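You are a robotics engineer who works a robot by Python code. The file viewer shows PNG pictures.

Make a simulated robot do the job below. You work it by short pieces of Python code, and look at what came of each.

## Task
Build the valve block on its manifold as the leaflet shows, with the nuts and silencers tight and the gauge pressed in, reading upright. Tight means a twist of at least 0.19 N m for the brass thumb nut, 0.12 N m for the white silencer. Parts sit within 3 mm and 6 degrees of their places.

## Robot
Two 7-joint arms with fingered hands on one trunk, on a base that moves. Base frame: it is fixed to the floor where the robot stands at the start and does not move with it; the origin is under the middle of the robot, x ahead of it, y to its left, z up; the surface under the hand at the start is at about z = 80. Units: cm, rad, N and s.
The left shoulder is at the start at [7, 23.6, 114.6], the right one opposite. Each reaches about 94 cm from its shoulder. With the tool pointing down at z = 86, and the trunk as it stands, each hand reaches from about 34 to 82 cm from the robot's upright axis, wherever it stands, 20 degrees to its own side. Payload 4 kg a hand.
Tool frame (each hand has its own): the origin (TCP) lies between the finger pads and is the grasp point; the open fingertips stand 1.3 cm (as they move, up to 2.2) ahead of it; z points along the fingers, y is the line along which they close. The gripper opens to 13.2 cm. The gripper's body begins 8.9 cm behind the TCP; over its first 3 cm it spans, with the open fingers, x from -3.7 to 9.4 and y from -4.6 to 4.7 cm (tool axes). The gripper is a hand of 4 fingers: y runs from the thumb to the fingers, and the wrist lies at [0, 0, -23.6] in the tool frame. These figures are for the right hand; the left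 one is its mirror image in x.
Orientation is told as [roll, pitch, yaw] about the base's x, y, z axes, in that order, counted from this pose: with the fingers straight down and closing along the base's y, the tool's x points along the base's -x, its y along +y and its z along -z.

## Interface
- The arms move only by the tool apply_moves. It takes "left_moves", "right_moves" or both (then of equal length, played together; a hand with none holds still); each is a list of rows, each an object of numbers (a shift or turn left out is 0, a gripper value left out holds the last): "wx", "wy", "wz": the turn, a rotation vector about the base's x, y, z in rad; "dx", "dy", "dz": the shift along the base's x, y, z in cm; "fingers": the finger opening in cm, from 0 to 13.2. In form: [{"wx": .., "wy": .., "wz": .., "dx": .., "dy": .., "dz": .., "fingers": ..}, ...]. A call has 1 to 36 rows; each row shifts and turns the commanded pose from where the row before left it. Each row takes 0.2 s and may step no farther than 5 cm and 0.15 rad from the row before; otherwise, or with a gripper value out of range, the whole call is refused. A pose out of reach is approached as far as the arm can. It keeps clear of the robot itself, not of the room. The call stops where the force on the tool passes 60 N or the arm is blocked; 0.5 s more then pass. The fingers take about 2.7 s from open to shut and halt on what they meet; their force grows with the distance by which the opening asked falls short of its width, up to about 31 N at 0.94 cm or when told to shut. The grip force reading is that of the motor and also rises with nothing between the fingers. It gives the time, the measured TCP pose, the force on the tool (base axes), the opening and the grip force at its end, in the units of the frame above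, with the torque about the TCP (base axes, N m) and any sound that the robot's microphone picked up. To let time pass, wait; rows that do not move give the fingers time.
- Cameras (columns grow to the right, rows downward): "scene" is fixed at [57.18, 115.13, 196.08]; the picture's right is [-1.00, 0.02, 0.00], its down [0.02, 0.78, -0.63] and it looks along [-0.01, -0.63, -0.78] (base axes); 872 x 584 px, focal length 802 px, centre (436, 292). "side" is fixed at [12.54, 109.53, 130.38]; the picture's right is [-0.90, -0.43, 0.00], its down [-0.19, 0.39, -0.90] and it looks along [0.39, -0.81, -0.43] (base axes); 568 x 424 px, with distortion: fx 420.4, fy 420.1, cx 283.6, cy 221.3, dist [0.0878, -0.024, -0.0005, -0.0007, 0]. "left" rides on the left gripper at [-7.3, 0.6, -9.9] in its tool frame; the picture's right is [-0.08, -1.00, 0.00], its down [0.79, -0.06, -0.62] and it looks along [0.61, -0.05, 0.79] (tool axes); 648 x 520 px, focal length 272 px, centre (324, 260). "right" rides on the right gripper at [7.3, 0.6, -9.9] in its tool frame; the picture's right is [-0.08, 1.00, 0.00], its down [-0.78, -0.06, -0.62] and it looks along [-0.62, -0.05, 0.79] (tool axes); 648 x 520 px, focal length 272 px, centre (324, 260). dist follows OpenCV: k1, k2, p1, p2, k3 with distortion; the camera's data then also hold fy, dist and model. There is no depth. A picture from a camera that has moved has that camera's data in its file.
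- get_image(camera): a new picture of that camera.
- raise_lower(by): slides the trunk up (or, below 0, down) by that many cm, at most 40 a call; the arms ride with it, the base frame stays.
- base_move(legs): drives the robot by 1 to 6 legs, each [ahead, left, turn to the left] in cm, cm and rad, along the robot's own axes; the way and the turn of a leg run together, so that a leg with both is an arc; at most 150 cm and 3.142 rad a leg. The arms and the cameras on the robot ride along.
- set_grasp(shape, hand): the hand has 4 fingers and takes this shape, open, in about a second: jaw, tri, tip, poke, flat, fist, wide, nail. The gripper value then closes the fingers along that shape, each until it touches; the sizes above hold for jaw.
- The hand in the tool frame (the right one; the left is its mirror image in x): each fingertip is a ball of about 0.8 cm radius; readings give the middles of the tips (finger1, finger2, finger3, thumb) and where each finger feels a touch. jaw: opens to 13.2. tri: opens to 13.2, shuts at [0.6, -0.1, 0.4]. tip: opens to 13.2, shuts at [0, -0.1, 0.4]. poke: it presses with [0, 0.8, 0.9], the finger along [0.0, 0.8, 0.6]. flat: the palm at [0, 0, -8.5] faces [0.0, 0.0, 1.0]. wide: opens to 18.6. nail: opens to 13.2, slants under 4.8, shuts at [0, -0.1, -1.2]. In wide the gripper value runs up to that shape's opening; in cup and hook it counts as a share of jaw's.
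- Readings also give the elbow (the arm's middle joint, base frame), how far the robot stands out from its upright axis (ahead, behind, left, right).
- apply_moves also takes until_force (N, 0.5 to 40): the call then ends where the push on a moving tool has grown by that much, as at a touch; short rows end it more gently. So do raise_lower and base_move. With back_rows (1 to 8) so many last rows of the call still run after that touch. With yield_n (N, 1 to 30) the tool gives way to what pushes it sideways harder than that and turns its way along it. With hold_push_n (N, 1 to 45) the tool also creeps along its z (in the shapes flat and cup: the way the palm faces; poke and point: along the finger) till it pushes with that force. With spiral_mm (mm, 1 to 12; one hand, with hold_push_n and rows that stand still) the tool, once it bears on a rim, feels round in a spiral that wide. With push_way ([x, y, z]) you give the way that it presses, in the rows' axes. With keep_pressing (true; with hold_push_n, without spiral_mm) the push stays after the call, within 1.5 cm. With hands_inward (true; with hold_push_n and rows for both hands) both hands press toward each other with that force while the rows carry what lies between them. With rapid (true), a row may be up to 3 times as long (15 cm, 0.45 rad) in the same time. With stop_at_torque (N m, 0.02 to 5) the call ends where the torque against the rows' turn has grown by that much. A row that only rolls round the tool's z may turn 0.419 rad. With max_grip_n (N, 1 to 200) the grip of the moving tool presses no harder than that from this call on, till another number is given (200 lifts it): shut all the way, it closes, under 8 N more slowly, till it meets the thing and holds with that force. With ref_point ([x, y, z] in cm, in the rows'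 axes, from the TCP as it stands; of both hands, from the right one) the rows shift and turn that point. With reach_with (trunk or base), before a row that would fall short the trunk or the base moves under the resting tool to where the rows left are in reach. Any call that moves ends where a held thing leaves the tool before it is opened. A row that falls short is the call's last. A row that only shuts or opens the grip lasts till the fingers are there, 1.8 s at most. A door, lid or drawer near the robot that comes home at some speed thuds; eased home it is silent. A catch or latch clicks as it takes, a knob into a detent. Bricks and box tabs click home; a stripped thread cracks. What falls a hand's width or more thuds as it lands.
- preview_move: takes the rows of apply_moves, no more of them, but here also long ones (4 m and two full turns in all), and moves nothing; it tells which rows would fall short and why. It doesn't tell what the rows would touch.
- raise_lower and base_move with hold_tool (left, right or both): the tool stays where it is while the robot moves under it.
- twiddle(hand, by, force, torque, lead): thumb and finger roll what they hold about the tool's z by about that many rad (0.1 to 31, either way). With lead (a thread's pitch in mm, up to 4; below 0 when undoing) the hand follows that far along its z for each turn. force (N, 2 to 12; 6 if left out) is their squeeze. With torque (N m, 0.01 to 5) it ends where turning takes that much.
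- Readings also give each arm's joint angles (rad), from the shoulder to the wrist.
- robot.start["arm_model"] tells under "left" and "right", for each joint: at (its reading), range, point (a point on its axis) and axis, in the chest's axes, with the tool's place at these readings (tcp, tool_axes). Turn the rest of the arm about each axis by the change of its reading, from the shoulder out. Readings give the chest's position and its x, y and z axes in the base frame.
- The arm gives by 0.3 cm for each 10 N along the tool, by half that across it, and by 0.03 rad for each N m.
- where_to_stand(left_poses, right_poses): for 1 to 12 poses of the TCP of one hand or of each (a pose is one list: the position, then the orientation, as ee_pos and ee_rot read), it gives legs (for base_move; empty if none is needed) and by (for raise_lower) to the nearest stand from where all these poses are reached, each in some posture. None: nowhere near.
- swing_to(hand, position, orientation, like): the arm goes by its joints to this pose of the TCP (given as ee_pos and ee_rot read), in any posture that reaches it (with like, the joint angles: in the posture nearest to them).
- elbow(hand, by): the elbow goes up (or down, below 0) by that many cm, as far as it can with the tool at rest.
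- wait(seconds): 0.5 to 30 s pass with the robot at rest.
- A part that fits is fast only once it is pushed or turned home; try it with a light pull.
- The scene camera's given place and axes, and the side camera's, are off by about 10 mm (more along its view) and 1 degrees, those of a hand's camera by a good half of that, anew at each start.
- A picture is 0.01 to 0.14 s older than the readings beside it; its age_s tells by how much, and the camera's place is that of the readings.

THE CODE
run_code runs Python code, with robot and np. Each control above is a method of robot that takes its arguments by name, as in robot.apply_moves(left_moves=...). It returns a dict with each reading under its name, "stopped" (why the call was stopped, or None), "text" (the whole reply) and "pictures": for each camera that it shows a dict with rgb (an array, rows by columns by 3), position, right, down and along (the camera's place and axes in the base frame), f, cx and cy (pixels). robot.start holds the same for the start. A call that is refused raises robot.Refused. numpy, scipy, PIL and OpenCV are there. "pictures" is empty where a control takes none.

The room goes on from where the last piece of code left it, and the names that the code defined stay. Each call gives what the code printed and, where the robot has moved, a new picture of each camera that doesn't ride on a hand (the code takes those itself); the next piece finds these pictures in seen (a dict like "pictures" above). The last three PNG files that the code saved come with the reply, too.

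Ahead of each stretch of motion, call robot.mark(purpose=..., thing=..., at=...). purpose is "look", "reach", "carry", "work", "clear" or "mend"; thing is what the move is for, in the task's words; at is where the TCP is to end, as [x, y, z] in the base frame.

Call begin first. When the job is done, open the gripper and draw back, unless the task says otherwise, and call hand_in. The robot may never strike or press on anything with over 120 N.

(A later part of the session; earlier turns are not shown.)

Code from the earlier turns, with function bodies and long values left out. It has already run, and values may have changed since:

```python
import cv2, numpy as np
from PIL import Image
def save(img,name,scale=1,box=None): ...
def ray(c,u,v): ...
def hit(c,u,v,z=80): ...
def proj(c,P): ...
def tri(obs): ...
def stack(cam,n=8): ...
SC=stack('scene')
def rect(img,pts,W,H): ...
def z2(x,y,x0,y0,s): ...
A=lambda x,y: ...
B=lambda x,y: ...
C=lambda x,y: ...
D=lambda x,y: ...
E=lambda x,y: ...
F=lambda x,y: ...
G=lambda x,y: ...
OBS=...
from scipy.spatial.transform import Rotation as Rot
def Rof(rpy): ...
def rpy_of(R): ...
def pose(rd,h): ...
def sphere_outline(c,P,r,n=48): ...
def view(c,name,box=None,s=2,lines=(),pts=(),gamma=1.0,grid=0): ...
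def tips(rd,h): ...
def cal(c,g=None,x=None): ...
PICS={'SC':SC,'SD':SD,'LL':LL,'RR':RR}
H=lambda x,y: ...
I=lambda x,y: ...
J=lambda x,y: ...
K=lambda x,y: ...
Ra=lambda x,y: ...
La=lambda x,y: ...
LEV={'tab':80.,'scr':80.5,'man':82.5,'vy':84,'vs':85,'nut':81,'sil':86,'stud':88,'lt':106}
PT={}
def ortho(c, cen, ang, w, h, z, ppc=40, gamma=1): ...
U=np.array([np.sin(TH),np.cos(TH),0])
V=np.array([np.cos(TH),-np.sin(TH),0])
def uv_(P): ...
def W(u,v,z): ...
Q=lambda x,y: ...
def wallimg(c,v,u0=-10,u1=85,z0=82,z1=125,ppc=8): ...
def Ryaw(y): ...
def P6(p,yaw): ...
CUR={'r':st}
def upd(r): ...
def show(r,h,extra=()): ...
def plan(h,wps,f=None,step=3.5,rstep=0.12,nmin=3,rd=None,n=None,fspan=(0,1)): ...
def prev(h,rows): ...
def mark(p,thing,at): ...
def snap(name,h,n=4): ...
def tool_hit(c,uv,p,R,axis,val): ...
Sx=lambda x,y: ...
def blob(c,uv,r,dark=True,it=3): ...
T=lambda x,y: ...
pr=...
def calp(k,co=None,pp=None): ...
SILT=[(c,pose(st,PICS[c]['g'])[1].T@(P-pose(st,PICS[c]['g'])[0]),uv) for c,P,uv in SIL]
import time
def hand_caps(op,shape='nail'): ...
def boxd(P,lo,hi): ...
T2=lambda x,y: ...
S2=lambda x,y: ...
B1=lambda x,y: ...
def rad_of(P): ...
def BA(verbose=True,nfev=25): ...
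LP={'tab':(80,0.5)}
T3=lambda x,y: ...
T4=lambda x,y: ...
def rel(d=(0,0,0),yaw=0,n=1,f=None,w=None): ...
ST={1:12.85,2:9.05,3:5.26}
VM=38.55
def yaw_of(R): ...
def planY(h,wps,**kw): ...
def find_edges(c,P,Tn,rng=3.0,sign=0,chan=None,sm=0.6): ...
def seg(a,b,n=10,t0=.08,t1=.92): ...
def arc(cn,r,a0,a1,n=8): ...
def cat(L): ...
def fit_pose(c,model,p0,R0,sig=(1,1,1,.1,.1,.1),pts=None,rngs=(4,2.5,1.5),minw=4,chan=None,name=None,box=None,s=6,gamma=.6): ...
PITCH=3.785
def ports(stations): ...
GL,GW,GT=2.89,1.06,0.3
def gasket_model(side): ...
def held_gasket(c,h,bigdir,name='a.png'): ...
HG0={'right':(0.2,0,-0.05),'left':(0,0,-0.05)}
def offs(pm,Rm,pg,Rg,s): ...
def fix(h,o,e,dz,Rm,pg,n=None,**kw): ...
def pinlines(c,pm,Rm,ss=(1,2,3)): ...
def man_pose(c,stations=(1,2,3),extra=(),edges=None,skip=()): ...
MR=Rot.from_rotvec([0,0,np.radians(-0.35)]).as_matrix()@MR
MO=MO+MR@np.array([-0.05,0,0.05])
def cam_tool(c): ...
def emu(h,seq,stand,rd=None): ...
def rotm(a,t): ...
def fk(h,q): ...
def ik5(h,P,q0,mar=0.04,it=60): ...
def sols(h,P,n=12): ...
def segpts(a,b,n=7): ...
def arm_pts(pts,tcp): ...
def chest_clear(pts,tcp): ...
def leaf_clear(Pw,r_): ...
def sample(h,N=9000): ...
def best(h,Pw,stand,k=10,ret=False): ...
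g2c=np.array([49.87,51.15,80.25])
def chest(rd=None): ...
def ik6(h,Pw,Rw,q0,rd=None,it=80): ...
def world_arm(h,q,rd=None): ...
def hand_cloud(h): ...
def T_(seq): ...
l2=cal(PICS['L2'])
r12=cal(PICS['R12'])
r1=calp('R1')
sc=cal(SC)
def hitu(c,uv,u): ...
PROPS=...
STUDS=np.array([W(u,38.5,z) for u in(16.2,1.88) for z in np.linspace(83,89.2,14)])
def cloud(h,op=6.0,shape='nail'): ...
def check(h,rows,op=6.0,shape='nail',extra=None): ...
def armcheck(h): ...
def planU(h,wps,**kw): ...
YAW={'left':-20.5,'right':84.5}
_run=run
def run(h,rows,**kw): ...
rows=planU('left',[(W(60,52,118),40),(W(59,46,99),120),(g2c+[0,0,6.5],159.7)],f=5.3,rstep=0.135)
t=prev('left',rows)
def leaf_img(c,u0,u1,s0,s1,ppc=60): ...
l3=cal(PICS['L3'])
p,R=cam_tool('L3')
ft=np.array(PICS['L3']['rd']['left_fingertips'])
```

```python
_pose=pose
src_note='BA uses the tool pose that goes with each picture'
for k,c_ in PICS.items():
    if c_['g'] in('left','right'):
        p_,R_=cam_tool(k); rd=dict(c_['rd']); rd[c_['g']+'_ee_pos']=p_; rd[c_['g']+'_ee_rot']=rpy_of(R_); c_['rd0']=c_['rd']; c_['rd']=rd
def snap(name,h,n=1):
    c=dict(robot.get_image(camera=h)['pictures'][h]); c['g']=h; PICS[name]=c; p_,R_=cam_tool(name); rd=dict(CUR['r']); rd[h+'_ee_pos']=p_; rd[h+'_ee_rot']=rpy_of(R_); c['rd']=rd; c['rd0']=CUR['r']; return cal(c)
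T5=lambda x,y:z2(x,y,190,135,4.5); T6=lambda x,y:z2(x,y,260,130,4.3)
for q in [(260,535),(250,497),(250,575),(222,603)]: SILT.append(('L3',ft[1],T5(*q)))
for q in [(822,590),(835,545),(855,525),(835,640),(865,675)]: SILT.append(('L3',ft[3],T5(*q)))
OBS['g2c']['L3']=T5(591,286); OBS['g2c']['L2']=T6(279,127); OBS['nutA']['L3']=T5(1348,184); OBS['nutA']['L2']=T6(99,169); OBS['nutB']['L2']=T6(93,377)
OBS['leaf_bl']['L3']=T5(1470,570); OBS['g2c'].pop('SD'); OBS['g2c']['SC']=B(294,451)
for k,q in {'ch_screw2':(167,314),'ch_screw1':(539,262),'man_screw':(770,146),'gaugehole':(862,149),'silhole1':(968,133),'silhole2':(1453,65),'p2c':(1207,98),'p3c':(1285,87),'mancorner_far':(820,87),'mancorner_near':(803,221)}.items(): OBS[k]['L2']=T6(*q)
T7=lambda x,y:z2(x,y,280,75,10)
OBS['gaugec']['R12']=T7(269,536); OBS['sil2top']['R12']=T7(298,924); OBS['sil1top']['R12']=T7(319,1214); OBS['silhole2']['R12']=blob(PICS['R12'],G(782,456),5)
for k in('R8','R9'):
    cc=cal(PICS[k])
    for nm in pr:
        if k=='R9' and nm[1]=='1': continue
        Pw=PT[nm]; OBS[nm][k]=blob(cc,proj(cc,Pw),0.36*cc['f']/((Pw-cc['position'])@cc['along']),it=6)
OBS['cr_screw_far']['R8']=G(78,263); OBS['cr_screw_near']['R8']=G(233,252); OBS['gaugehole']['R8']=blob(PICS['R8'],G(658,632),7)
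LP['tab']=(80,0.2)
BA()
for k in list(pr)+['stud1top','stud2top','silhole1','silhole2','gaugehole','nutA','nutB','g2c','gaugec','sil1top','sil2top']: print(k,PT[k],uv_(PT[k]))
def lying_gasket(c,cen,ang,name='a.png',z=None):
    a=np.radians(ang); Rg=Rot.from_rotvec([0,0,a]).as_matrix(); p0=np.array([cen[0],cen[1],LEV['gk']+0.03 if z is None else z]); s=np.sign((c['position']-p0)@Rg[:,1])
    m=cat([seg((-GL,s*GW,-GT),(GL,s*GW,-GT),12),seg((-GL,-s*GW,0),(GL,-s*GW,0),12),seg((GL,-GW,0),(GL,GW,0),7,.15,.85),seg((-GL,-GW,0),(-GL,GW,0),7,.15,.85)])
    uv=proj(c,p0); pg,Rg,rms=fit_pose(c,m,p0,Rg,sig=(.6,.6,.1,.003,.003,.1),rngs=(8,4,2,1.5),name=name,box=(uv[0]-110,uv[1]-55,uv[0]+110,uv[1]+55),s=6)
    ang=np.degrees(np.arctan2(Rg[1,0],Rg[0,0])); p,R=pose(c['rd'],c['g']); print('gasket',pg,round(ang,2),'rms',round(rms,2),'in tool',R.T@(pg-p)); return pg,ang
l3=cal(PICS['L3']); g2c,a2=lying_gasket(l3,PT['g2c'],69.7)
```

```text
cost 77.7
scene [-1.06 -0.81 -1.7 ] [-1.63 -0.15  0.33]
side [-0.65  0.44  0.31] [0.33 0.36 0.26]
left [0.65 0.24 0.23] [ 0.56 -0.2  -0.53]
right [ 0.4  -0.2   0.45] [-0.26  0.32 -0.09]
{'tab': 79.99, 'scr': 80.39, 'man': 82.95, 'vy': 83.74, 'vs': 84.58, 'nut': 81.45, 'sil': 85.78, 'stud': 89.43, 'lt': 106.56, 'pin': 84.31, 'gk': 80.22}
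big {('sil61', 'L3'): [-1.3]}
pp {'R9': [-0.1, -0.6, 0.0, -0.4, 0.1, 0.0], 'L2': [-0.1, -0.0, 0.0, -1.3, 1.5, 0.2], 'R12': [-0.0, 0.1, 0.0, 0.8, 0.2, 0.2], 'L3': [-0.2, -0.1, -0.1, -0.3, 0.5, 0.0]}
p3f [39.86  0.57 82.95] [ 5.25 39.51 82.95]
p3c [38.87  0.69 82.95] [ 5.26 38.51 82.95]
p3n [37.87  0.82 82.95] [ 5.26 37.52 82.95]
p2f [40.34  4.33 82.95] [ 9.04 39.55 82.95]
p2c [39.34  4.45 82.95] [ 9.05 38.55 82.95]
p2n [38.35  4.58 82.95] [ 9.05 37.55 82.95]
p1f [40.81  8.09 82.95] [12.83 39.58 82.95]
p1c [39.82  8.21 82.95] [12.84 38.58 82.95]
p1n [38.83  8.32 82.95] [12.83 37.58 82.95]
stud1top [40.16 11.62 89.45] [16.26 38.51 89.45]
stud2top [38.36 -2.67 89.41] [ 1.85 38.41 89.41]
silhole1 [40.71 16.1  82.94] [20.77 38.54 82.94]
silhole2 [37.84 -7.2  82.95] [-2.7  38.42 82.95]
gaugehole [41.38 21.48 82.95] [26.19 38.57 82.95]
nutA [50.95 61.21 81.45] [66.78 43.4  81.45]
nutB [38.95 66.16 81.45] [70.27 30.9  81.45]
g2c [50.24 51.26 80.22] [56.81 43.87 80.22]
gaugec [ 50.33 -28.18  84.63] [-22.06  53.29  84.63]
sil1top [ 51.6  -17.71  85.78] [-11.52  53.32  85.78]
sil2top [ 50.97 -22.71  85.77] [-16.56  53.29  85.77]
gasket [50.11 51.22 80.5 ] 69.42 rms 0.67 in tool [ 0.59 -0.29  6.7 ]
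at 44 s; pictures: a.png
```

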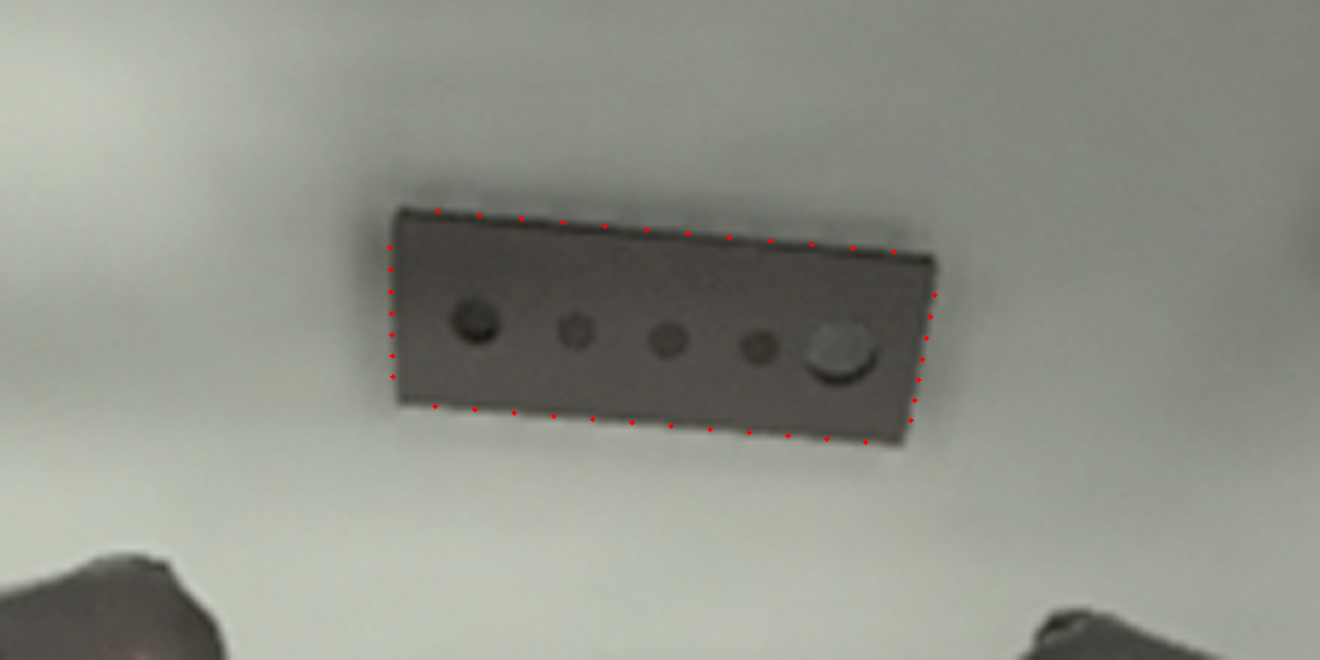

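```python
def lying_gasket(c,cen,ang,name='a.png',z=80.27,sz=0.02):
    a=np.radians(ang); Rg=Rot.from_rotvec([0,0,a]).as_matrix(); p0=np.array([cen[0],cen[1],z]); s=np.sign((c['position']-p0)@Rg[:,1])
    m=cat([seg((-GL,s*GW,-GT),(GL,s*GW,-GT),12),seg((-GL,-s*GW,0),(GL,-s*GW,0),12,.15,.85),seg((GL,s*GW,0),(GL,-s*.1,0),6,.1,.9),seg((-GL,s*GW,0),(-GL,-s*.1,0),6,.1,.9)])
    uv=proj(c,p0); pg,Rg,rms=fit_pose(c,m,p0,Rg,sig=(.6,.6,sz,.003,.003,.1),rngs=(8,4,2,1.5),name=name,box=(uv[0]-120,uv[1]-55,uv[0]+120,uv[1]+65),s=6)
    ang=np.degrees(np.arctan2(Rg[1,0],Rg[0,0])); p,R=pose(c['rd'],c['g']); print('gasket',pg,round(ang,2),'rms',round(rms,2),'in tool',R.T@(pg-p)); return pg,ang
g2c,a2=lying_gasket(l3,PT['g2c'],69.7,None)
def goto_c(h,c,P,yaw,**kw):
    """straight move; the present pose is taken as the mean of the reading and the picture's pose"""
    p1,R1_=pose(c['rd'],h); p2,R2_=pose(CUR['r'],h); p=(2*p1+p2)/3; y0=yaw_of(R1_); dy=(yaw-y0+180)%360-180
    return plan(h,[(p2+np.array(P)-p,Rot.from_rotvec([0,0,np.radians(dy)]).as_matrix()@R2_)],**kw)
Rg=Ryaw(a2+90); tgt=g2c+0.08*Rg[:,1]; tgt[2]=81.2
r=run('left',goto_c('left',l3,tgt,a2+90,step=2.0))
c=snap('L4','left'); g2c,a2=lying_gasket(c,g2c,a2)
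```

```text
gasket [50.14 51.21 80.43] 69.41 rms 0.8 in tool [ 0.62 -0.29  6.76]
stopped: None t 45.9 | ee_pos=[50.09, 51.03, 80.84] ee_rot=[0.004, -0.003, 2.784] wrist_force=[-0.6, 0.0, 0.2] ft_torque=[0.02, 0.0, 0.01] opening=5.22 gripper_force=0.0 joint angles=[0.33, 1.555, -1.41, 2.082, -0.553, -0.459, 0.269] elbow=[44.42, 68.7, 134.44]
  > left joints allow a turn about the tool's z of: [3.142, -2.618]
gasket [50.2  51.2  80.36] 69.48 rms 0.73 in tool [ 0.11 -0.1   0.56]
at 46 s; pictures: scene, side, a.png
```

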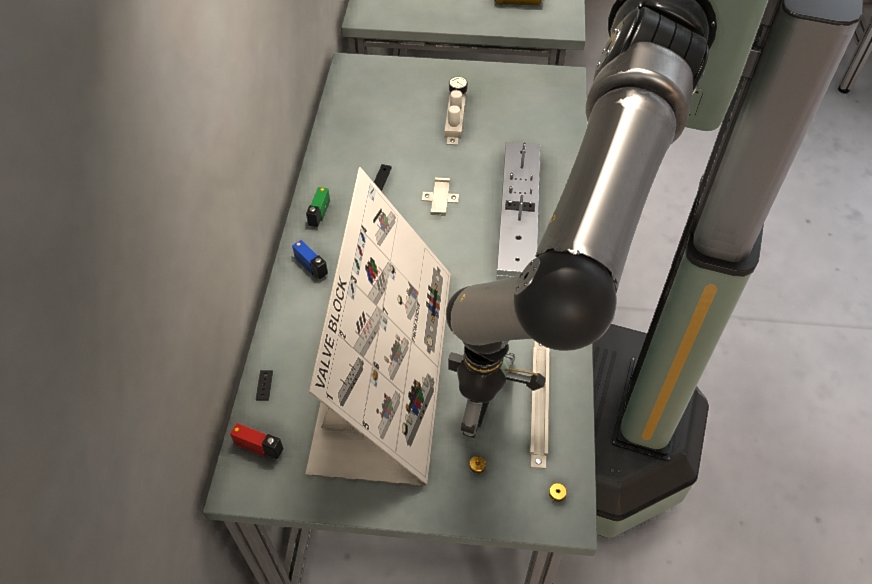

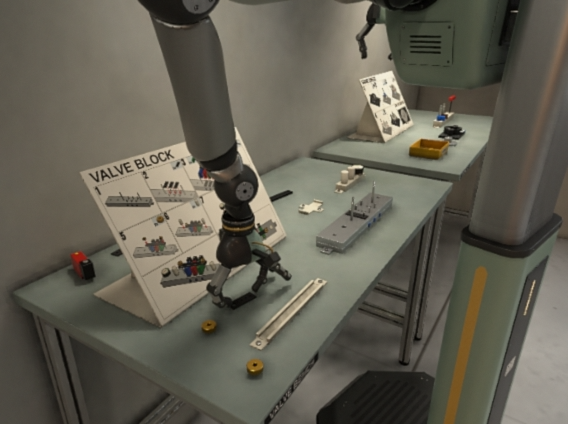

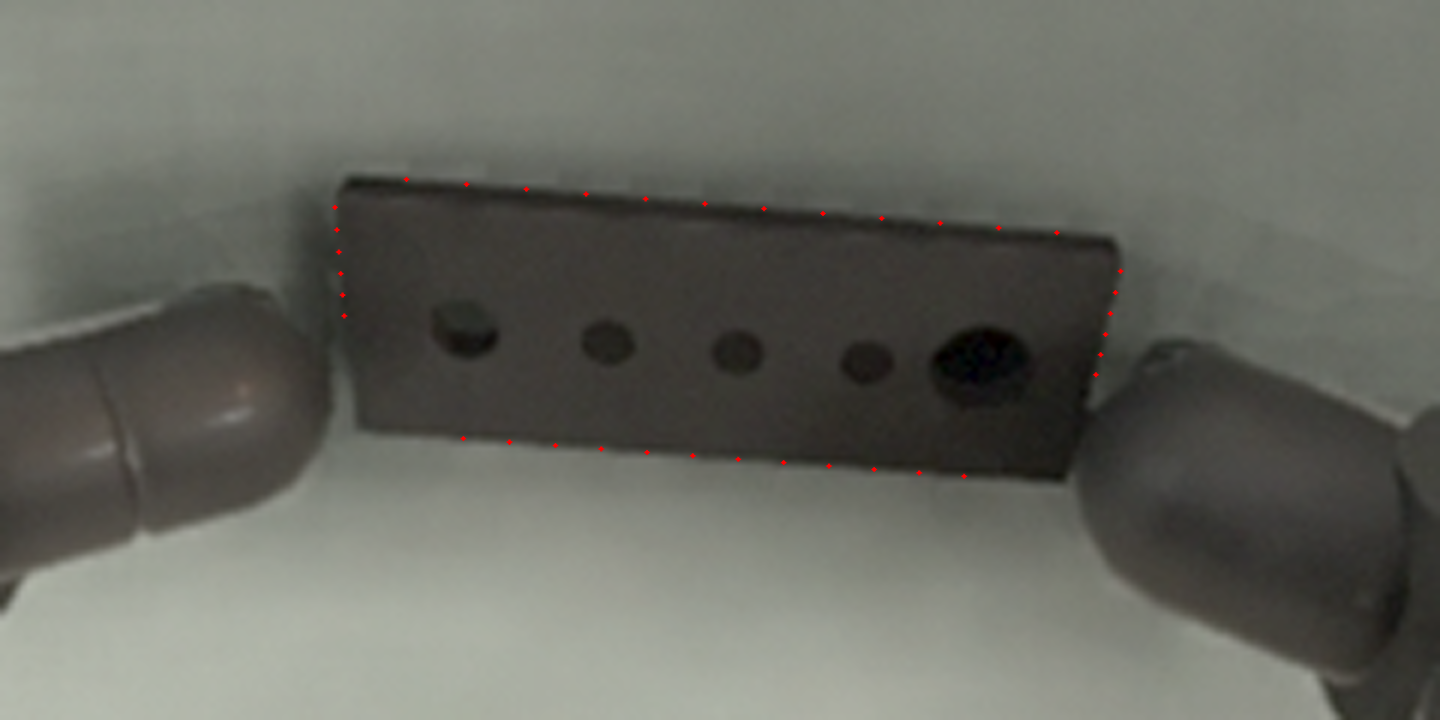

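```python
p,R=pose(CUR['r'],'left'); sh=0.1*R[:,0]-0.06*R[:,1]
r=run('left',rel((sh[0],sh[1],-0.25),n=1)+rel((0,0,-1.05),n=7),until_force=4); print(r['left_fingertips'])
c=snap('L5','left'); lying_gasket(c,g2c,a2,'a.png',sz=.1)
```

```text
stopped: stopped in row 7 (left hand): the force on the tool changed by as much as was asked; the commanded pose now lies on the row's line, as far along as the tool got t 47.7 | ee_pos=[50.37, 51.24, 80.18] ee_rot=[0.004, -0.003, 2.784] wrist_force=[0.1, 0.0, 0.5] ft_torque=[-0.01, 0.03, -0.01] opening=5.2 gripper_force=0.0 joint angles=[0.326, 1.538, -1.408, 2.058, -0.55, -0.454, 0.26] elbow=[44.9, 68.94, 133.71]
  > left_touch: [-, [-0.02, 3.0, -0.18], -, -]
  > left joints allow a turn about the tool's z of: [3.142, -2.618]
  > stopped in row 7 (left hand): the force on the tool changed by as much as was asked; the commanded pose now lies on the row's line, as far along as the tool got
[[-2.28, 10.31, -1.22], [0.02, 3.39, -0.76], [2.31, 10.36, -1.17], [0.01, -3.61, -1.03]]
gasket [49.83 51.19 80.48] 69.49 rms 0.25 in tool [-0.3   0.11 -0.34]
at 48 s; pictures: scene, side, a.png
```

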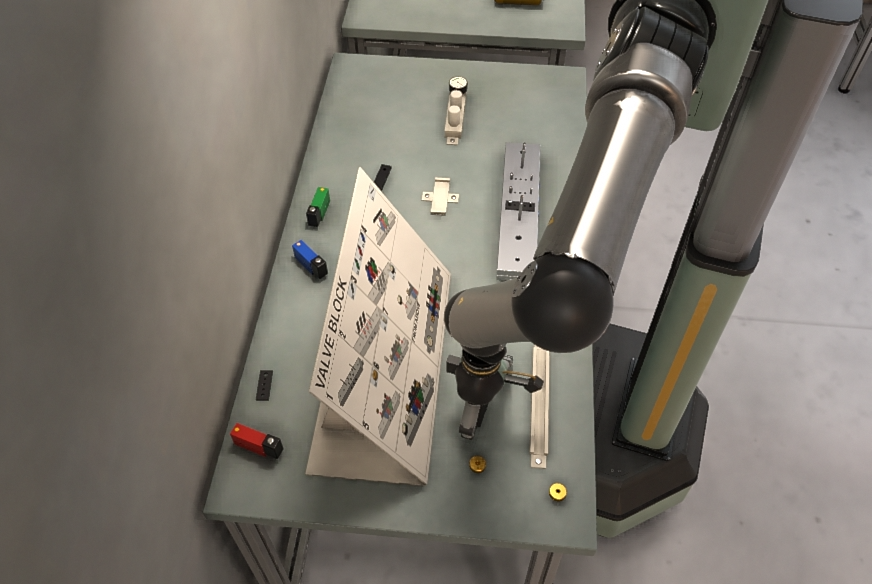

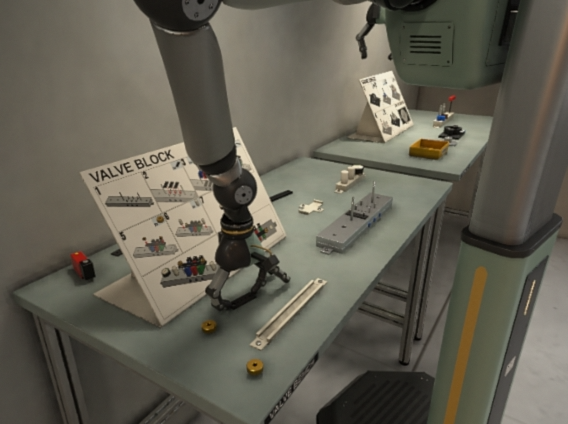

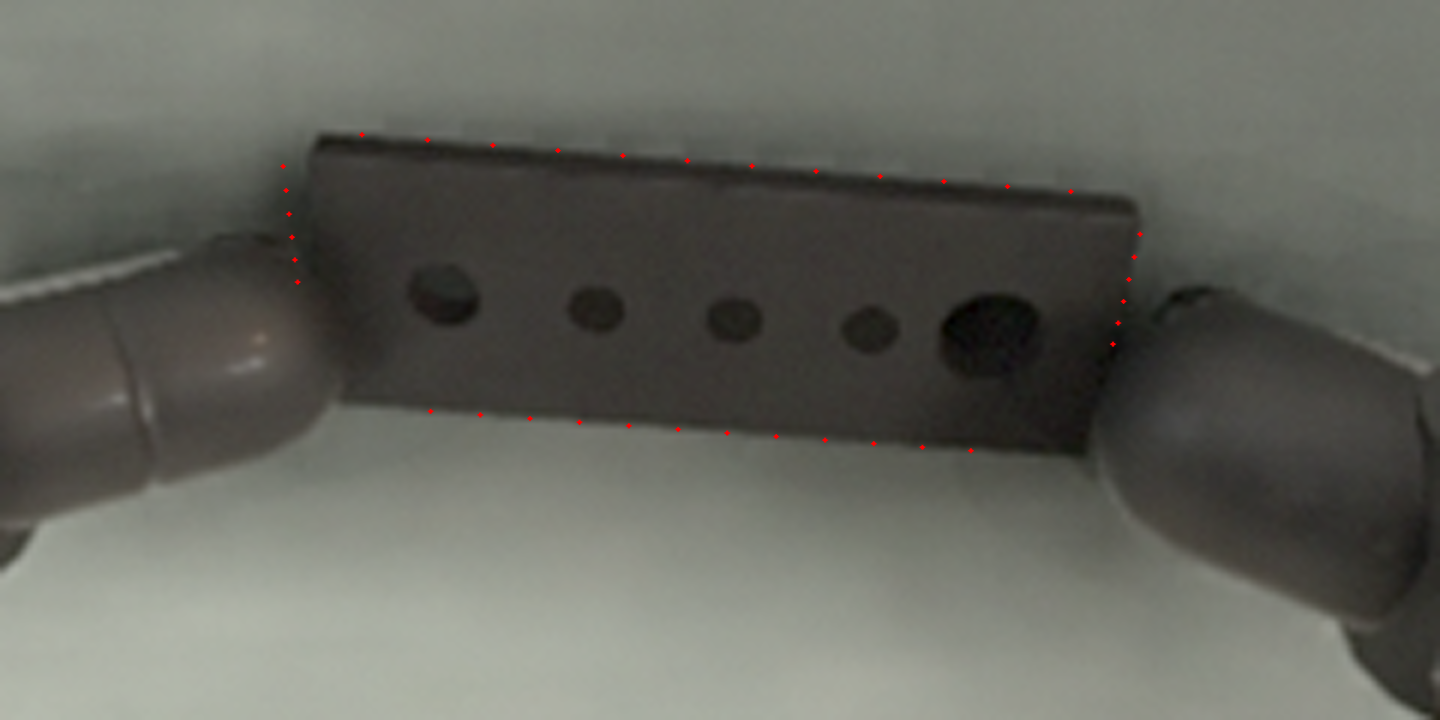

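```python
r=run('left',rel(n=3),hold_push_n=5); print(r['left_fingertips'])
r=run('left',rel(n=3,f=4.5),hold_push_n=5,max_grip_n=6); print(r['left_fingertips'])
c=snap('L6','left'); view(c,'b.png',(200,195,440,320),6,gamma=.6)
if r['left_gripper_force']>3 and r['left_opening']>4.8:
    mark('carry','gasket',W(ST[3],VM,83.3))
    r=run('left',rel((0,0,0.4))+rel((0,0,3.2),n=4)); print(r['left_fingertips'])
    c=snap('L7','left'); view(c,'a.png',(200,195,440,320),6,gamma=.6)
```

```text
stopped: None t 48.8 | ee_pos=[50.36, 51.21, 80.14] ee_rot=[0.002, -0.003, 2.784] wrist_force=[0.2, -1.4, 2.3] ft_torque=[0.01, 0.0, 0.03] opening=5.28 gripper_force=0.0 joint angles=[0.326, 1.536, -1.408, 2.056, -0.548, -0.456, 0.26] elbow=[44.62, 68.75, 133.74]
  > left_touch: [-, [0.15, 3.16, 0.01], -, [0.07, -3.16, 0.13]]
  > left joints allow a turn about the tool's z of: [3.142, -2.618]
[[-2.28, 10.31, -1.22], [-0.06, 3.44, -0.71], [2.31, 10.36, -1.17], [0.01, -3.61, -1.03]]
stopped: None t 50.3 | ee_pos=[50.27, 51.02, 80.17] ee_rot=[0.008, -0.001, 2.785] wrist_force=[0.0, -0.2, 6.0] ft_torque=[-0.32, 0.11, 0.01] opening=5.22 gripper_force=4.8 joint angles=[0.325, 1.538, -1.408, 2.054, -0.545, -0.447, 0.257] elbow=[44.6, 68.79, 133.8]
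  > left_touch: [[-2.26, 9.24, 0.17], [0.05, 2.91, -0.22], [2.3, 9.2, 0.28], [0.03, -2.88, -0.32]]
  > left joints allow a turn about the tool's z of: [3.142, -2.618]
[[-2.3, 9.16, -0.39], [-0.02, 3.31, -0.73], [2.27, 9.31, -0.32], [0.02, -3.51, -1.06]]
stopped: None t 51.8 | ee_pos=[50.16, 51.25, 83.51] ee_rot=[0.003, 0.004, 2.786] wrist_force=[-0.2, 0.5, 0.8] ft_torque=[0.02, -0.01, -0.05] opening=5.14 gripper_force=6.0 joint angles=[0.34, 1.618, -1.382, 2.152, -0.59, -0.452, 0.297] elbow=[43.92, 69.4, 136.79]
  > left_touch: [-, [0.09, 2.9, 0.05], -, [0.08, -2.94, -0.11]]
  > left joints allow a turn about the tool's z of: [3.316, -2.618]
[[-2.3, 7.82, 0.32], [0.02, 3.18, -0.77], [2.31, 7.77, 0.34], [-0.05, -3.4, -1.18]]
at 52 s; pictures: scene, side, b.png, a.png
```

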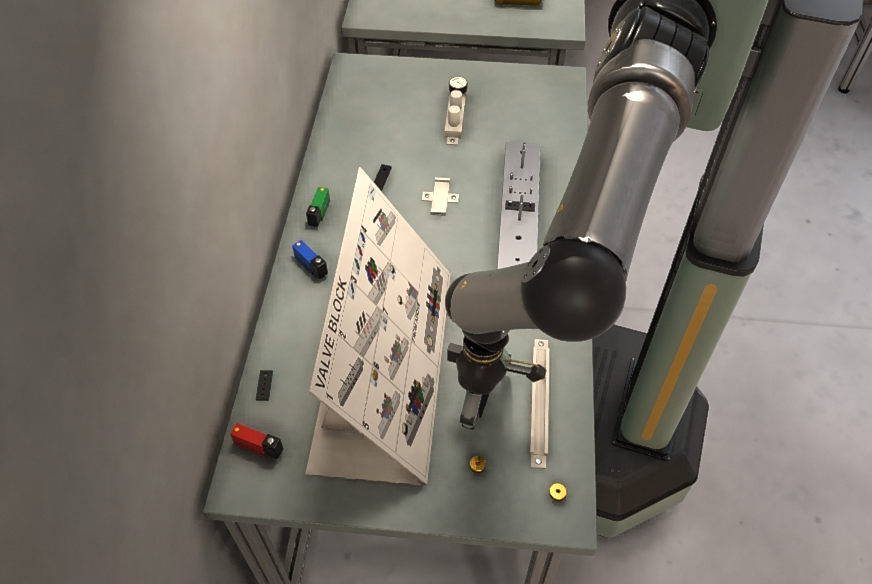

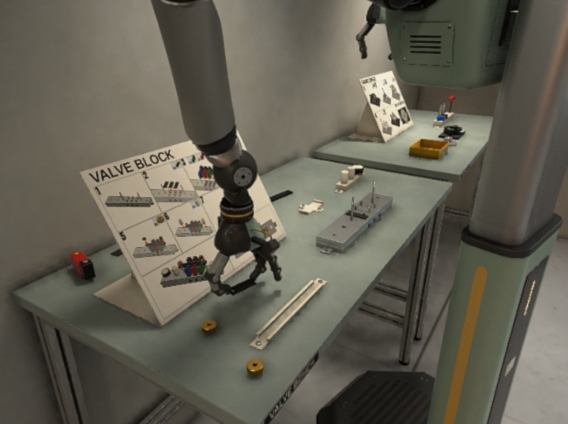

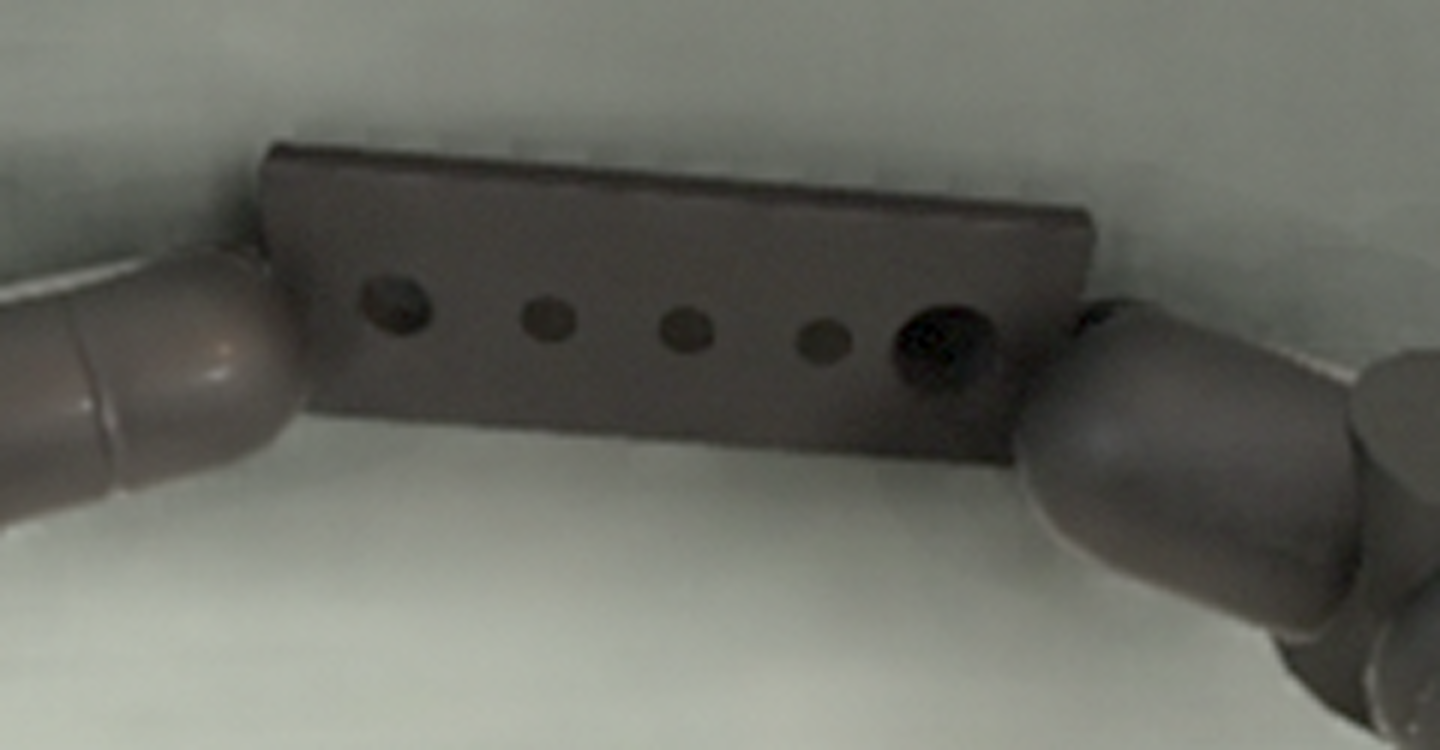

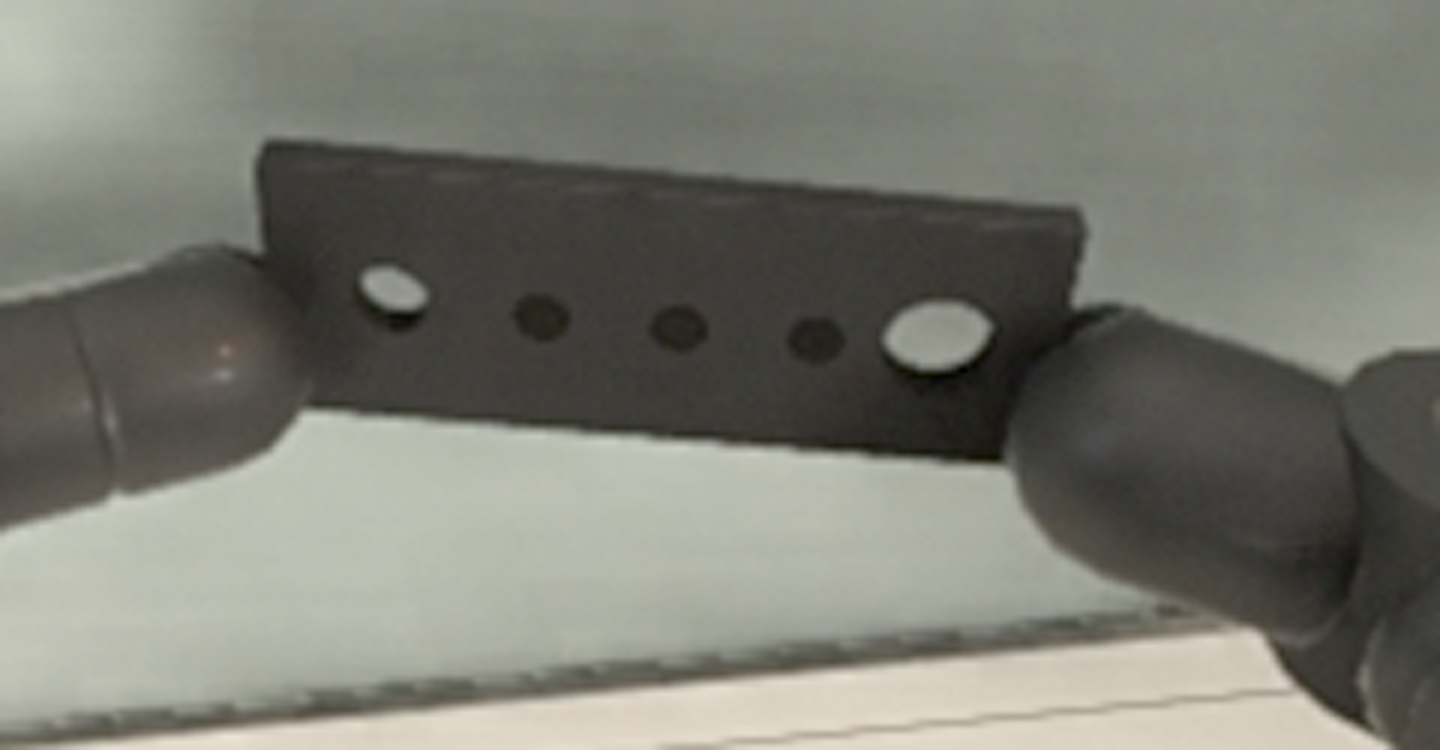

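```python
TA=np.degrees(np.arctan2(MR[1,0],MR[0,0])); print(TA)
def SP(s,z,dv=0): return MO+MR@np.array([dv,(2-s)*PITCH,0])+[0,0,z-MO[2]]
rows=planU('left',[(W(45,45,88.5),148),(W(28,44,92),120),(W(12,39.5,92.5),TA+92),(SP(3,90.5),TA+90)],step=3.0)
check('left',rows); t=prev('left',rows)
if 'every row' in t:
    r=run('left',rows); print(r['left_fingertips'])
    c=snap('L8','left'); view(c,'b.png',None,2,pinlines(c,MO,MR),gamma=.8)
    HG0['left']=(-.15,0.05,-.15)
    pm,Rm=man_pose(c,(2,3)); pg,Rg=held_gasket(c,'left',-1); o,e=offs(pm,Rm,pg,Rg,3)
```

```text
-7.1
clear {'leaf': (6.3, 1), 'wall': (35.0, 10), 'stud': (3.6, 15), 'man': (7.7, 7)}
20 rows: every row is in reach
left fingertips at the last pose, as now bent (base frame): [[31.4, 3.9, 90.2], [35.7, 1.1, 91.3], [30.9, -0.6, 90.2], [42.3, 0.2, 91.6]]
stopped: None t 56.8 | ee_pos=[38.85, 0.51, 90.43] ee_rot=[-0.001, 0.004, 1.449] wrist_force=[0.0, 0.5, 0.2] ft_torque=[0.0, -0.07, 0.0] opening=5.08 gripper_force=6.2 joint angles=[1.428, -0.159, -2.004, 1.902, -1.223, -0.271, 0.712] elbow=[59.43, 17.4, 131.47]
  > left_touch: [-, [-0.01, 2.91, 0.04], -, [-0.03, -2.92, -0.23]]
  > left joints allow a turn about the tool's z of: [3.142, -2.269]
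[[-2.3, 7.82, 0.32], [0.02, 3.18, -0.77], [2.32, 7.82, 0.4], [-0.05, -3.4, -1.18]]
manifold fit 6 rms 0.29 shift [-0.05 -0.23 -0.  ] rot deg [-0.01  0.   -0.07]
gasket rms 0.62 in tool [-0.1   0.02 -0.08]
offset v,u,z [0.02 0.23 7.55] rot deg (v,u,z) [-1.67 -0.54 -0.05]
at 57 s; pictures: scene, side, b.png, a.png
```

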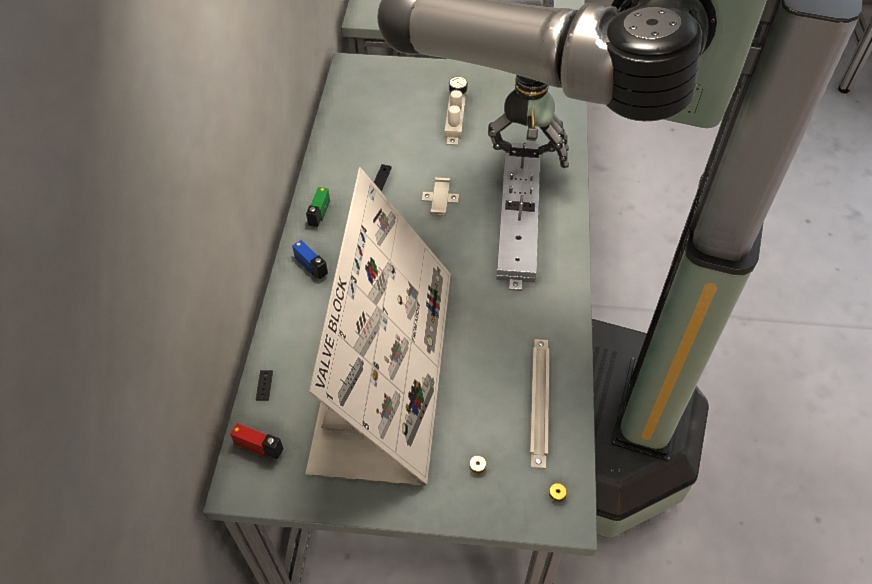

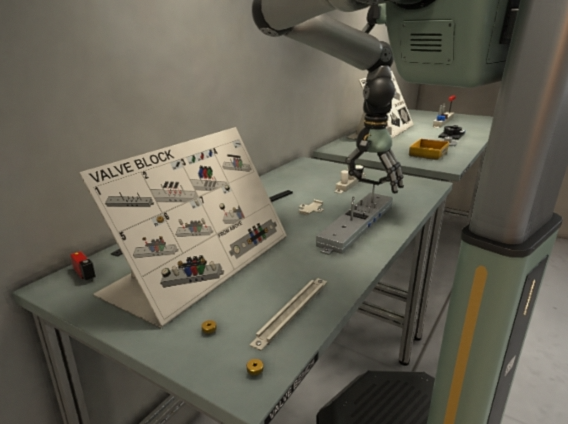

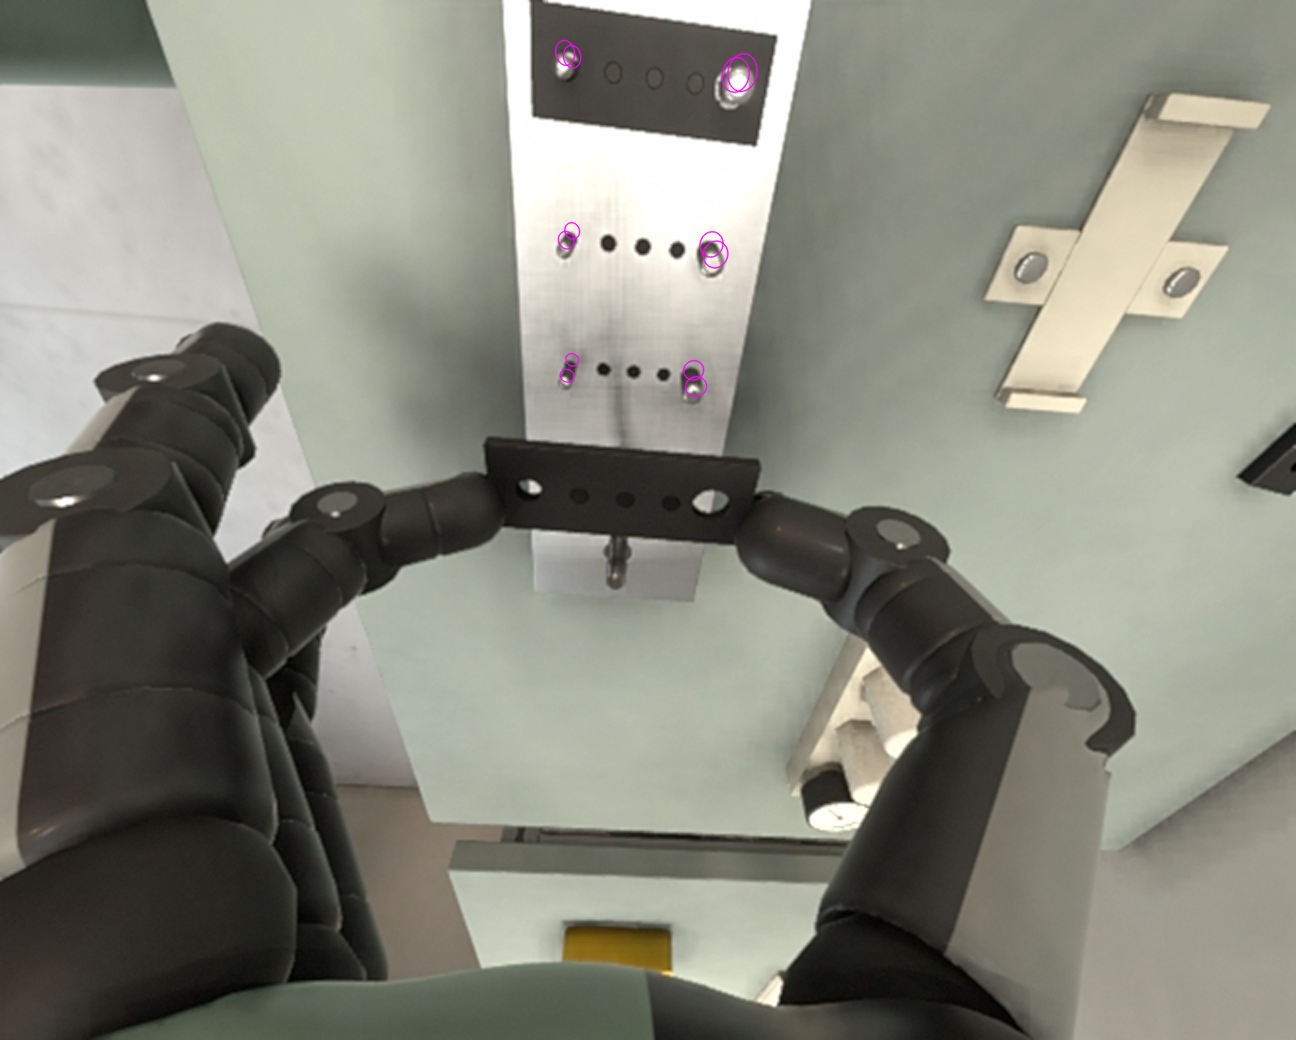

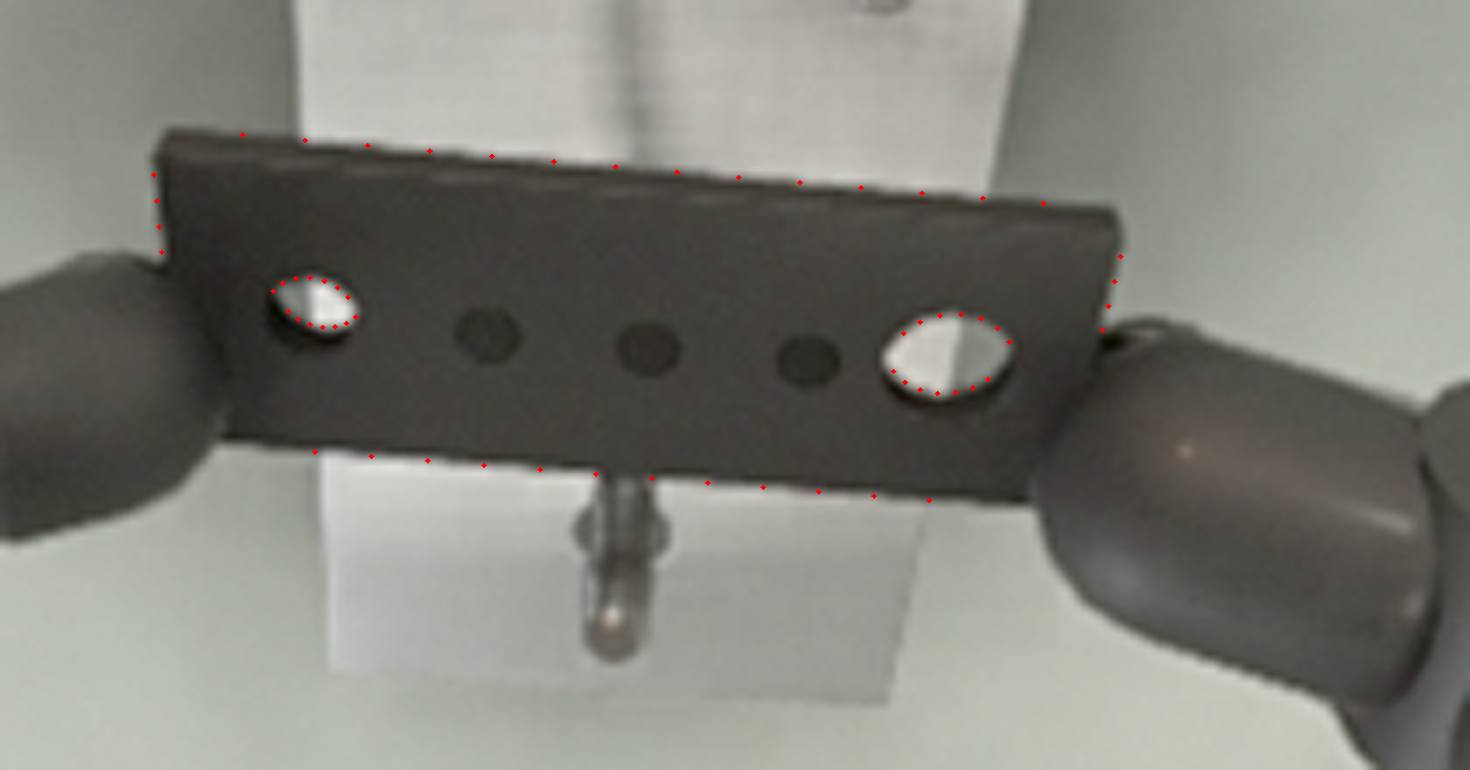

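```python
def add_ports(k,names,pm=None,Rm=None):
    cc=cal(PICS[k])
    for nm in names:
        Pw=PT[nm] if pm is None else pm+Rm@(MR.T@(PT[nm]-MO)); OBS[nm][k]=blob(cc,proj(cc,Pw),0.36*cc['f']/((Pw-cc['position'])@cc['along']),it=6)
add_ports('L8',[k for k in pr if k[1]!='1'],pm,Rm)
OBS['cr_screw_near']['L8']=G(1031,267); OBS['cr_screw_far']['L8']=G(1182,282); OBS['stud2top']['L8']=z2(610,636,220,200,7)
BA()
c=cal(PICS['L8']); pm,Rm=man_pose(c,(2,3)); pg,Rg=held_gasket(c,'left',-1,None); o,e=offs(pm,Rm,pg,Rg,3)
r=run('left',fix('left',o,e,-(o[2]-2.6),Rm,pg,step=2.0))
c=snap('L9','left')
def gk_edges(s): 
    y=(2-s)*PITCH; return [seg((-GL,y-GW,GT),(GL,y-GW,GT),10),seg((GL,y-GW,GT),(GL,y+GW,GT),5,.1,.6),seg((-GL,y-GW,GT),(-GL,y+GW,GT),5,.1,.6)]
pm,Rm=man_pose(c,(2,)); pg,Rg=held_gasket(c,'left',-1); o,e=offs(pm,Rm,pg,Rg,3)
view(c,'b.png',(190,0,460,320),4,pinlines(c,pm,Rm),gamma=1)
```

```text
cost 91.3
scene [-1.13 -0.69 -1.71] [-1.57 -0.11  0.29]
side [-0.7   0.45  0.29] [0.34 0.39 0.23]
left [0.67 0.19 0.12] [ 0.47 -0.21 -0.5 ]
right [ 0.4  -0.21  0.42] [-0.27  0.33 -0.08]
{'tab': 80.02, 'scr': 80.4, 'man': 82.98, 'vy': 83.74, 'vs': 84.58, 'nut': 81.48, 'sil': 85.81, 'stud': 89.48, 'lt': 106.56, 'pin': 84.28, 'gk': 80.25}
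big {('sil16', 'LL'): [1.4], ('sil17', 'LL'): [1.4], ('sil60', 'L3'): [-1.2], ('sil61', 'L3'): [-1.7]}
pp {'L2': [-0.1, -0.0, 0.0, -0.9, 1.3, 0.4], 'R12': [-0.0, 0.1, 0.0, 0.8, 0.3, 0.2], 'L3': [-0.1, -0.2, -0.1, -0.6, 0.3, -0.3], 'L8': [0.3, 0.9, 0.0, 1.4, -1.9, -0.0]}
manifold fit 6 rms 0.3 shift [-0.03 -0.15  0.05] rot deg [-0.04 -0.   -0.09]
gasket rms 0.62 in tool [-0.2   0.   -0.14]
offset v,u,z [0.02 0.24 7.56] rot deg (v,u,z) [-1.73 -0.54 -0.06]
stopped: None t 58.1 | ee_pos=[38.82, 0.55, 85.6] ee_rot=[0.001, 0.003, 1.448] wrist_force=[0.1, -0.4, 0.0] ft_torque=[-0.01, 0.02, 0.01] opening=5.08 gripper_force=5.5 joint angles=[1.339, -0.175, -2.087, 1.789, -1.15, -0.328, 0.62] elbow=[57.94, 17.6, 128.72]
  > left_touch: [-, [0.05, 2.98, 0.02], -, [0.02, -2.89, -0.17]]
  > left joints allow a turn about the tool's z of: [3.84, -2.443]
manifold fit 3 rms 0.39 shift [ 0.12 -0.12  0.14] rot deg [ 0.   -0.    0.02]
gasket rms 0.49 in tool [-0.2   0.   -0.15]
offset v,u,z [-0.    0.1   2.89] rot deg (v,u,z) [-1.49 -0.42 -0.16]
at 58 s; pictures: scene, side, a.png, b.png
```

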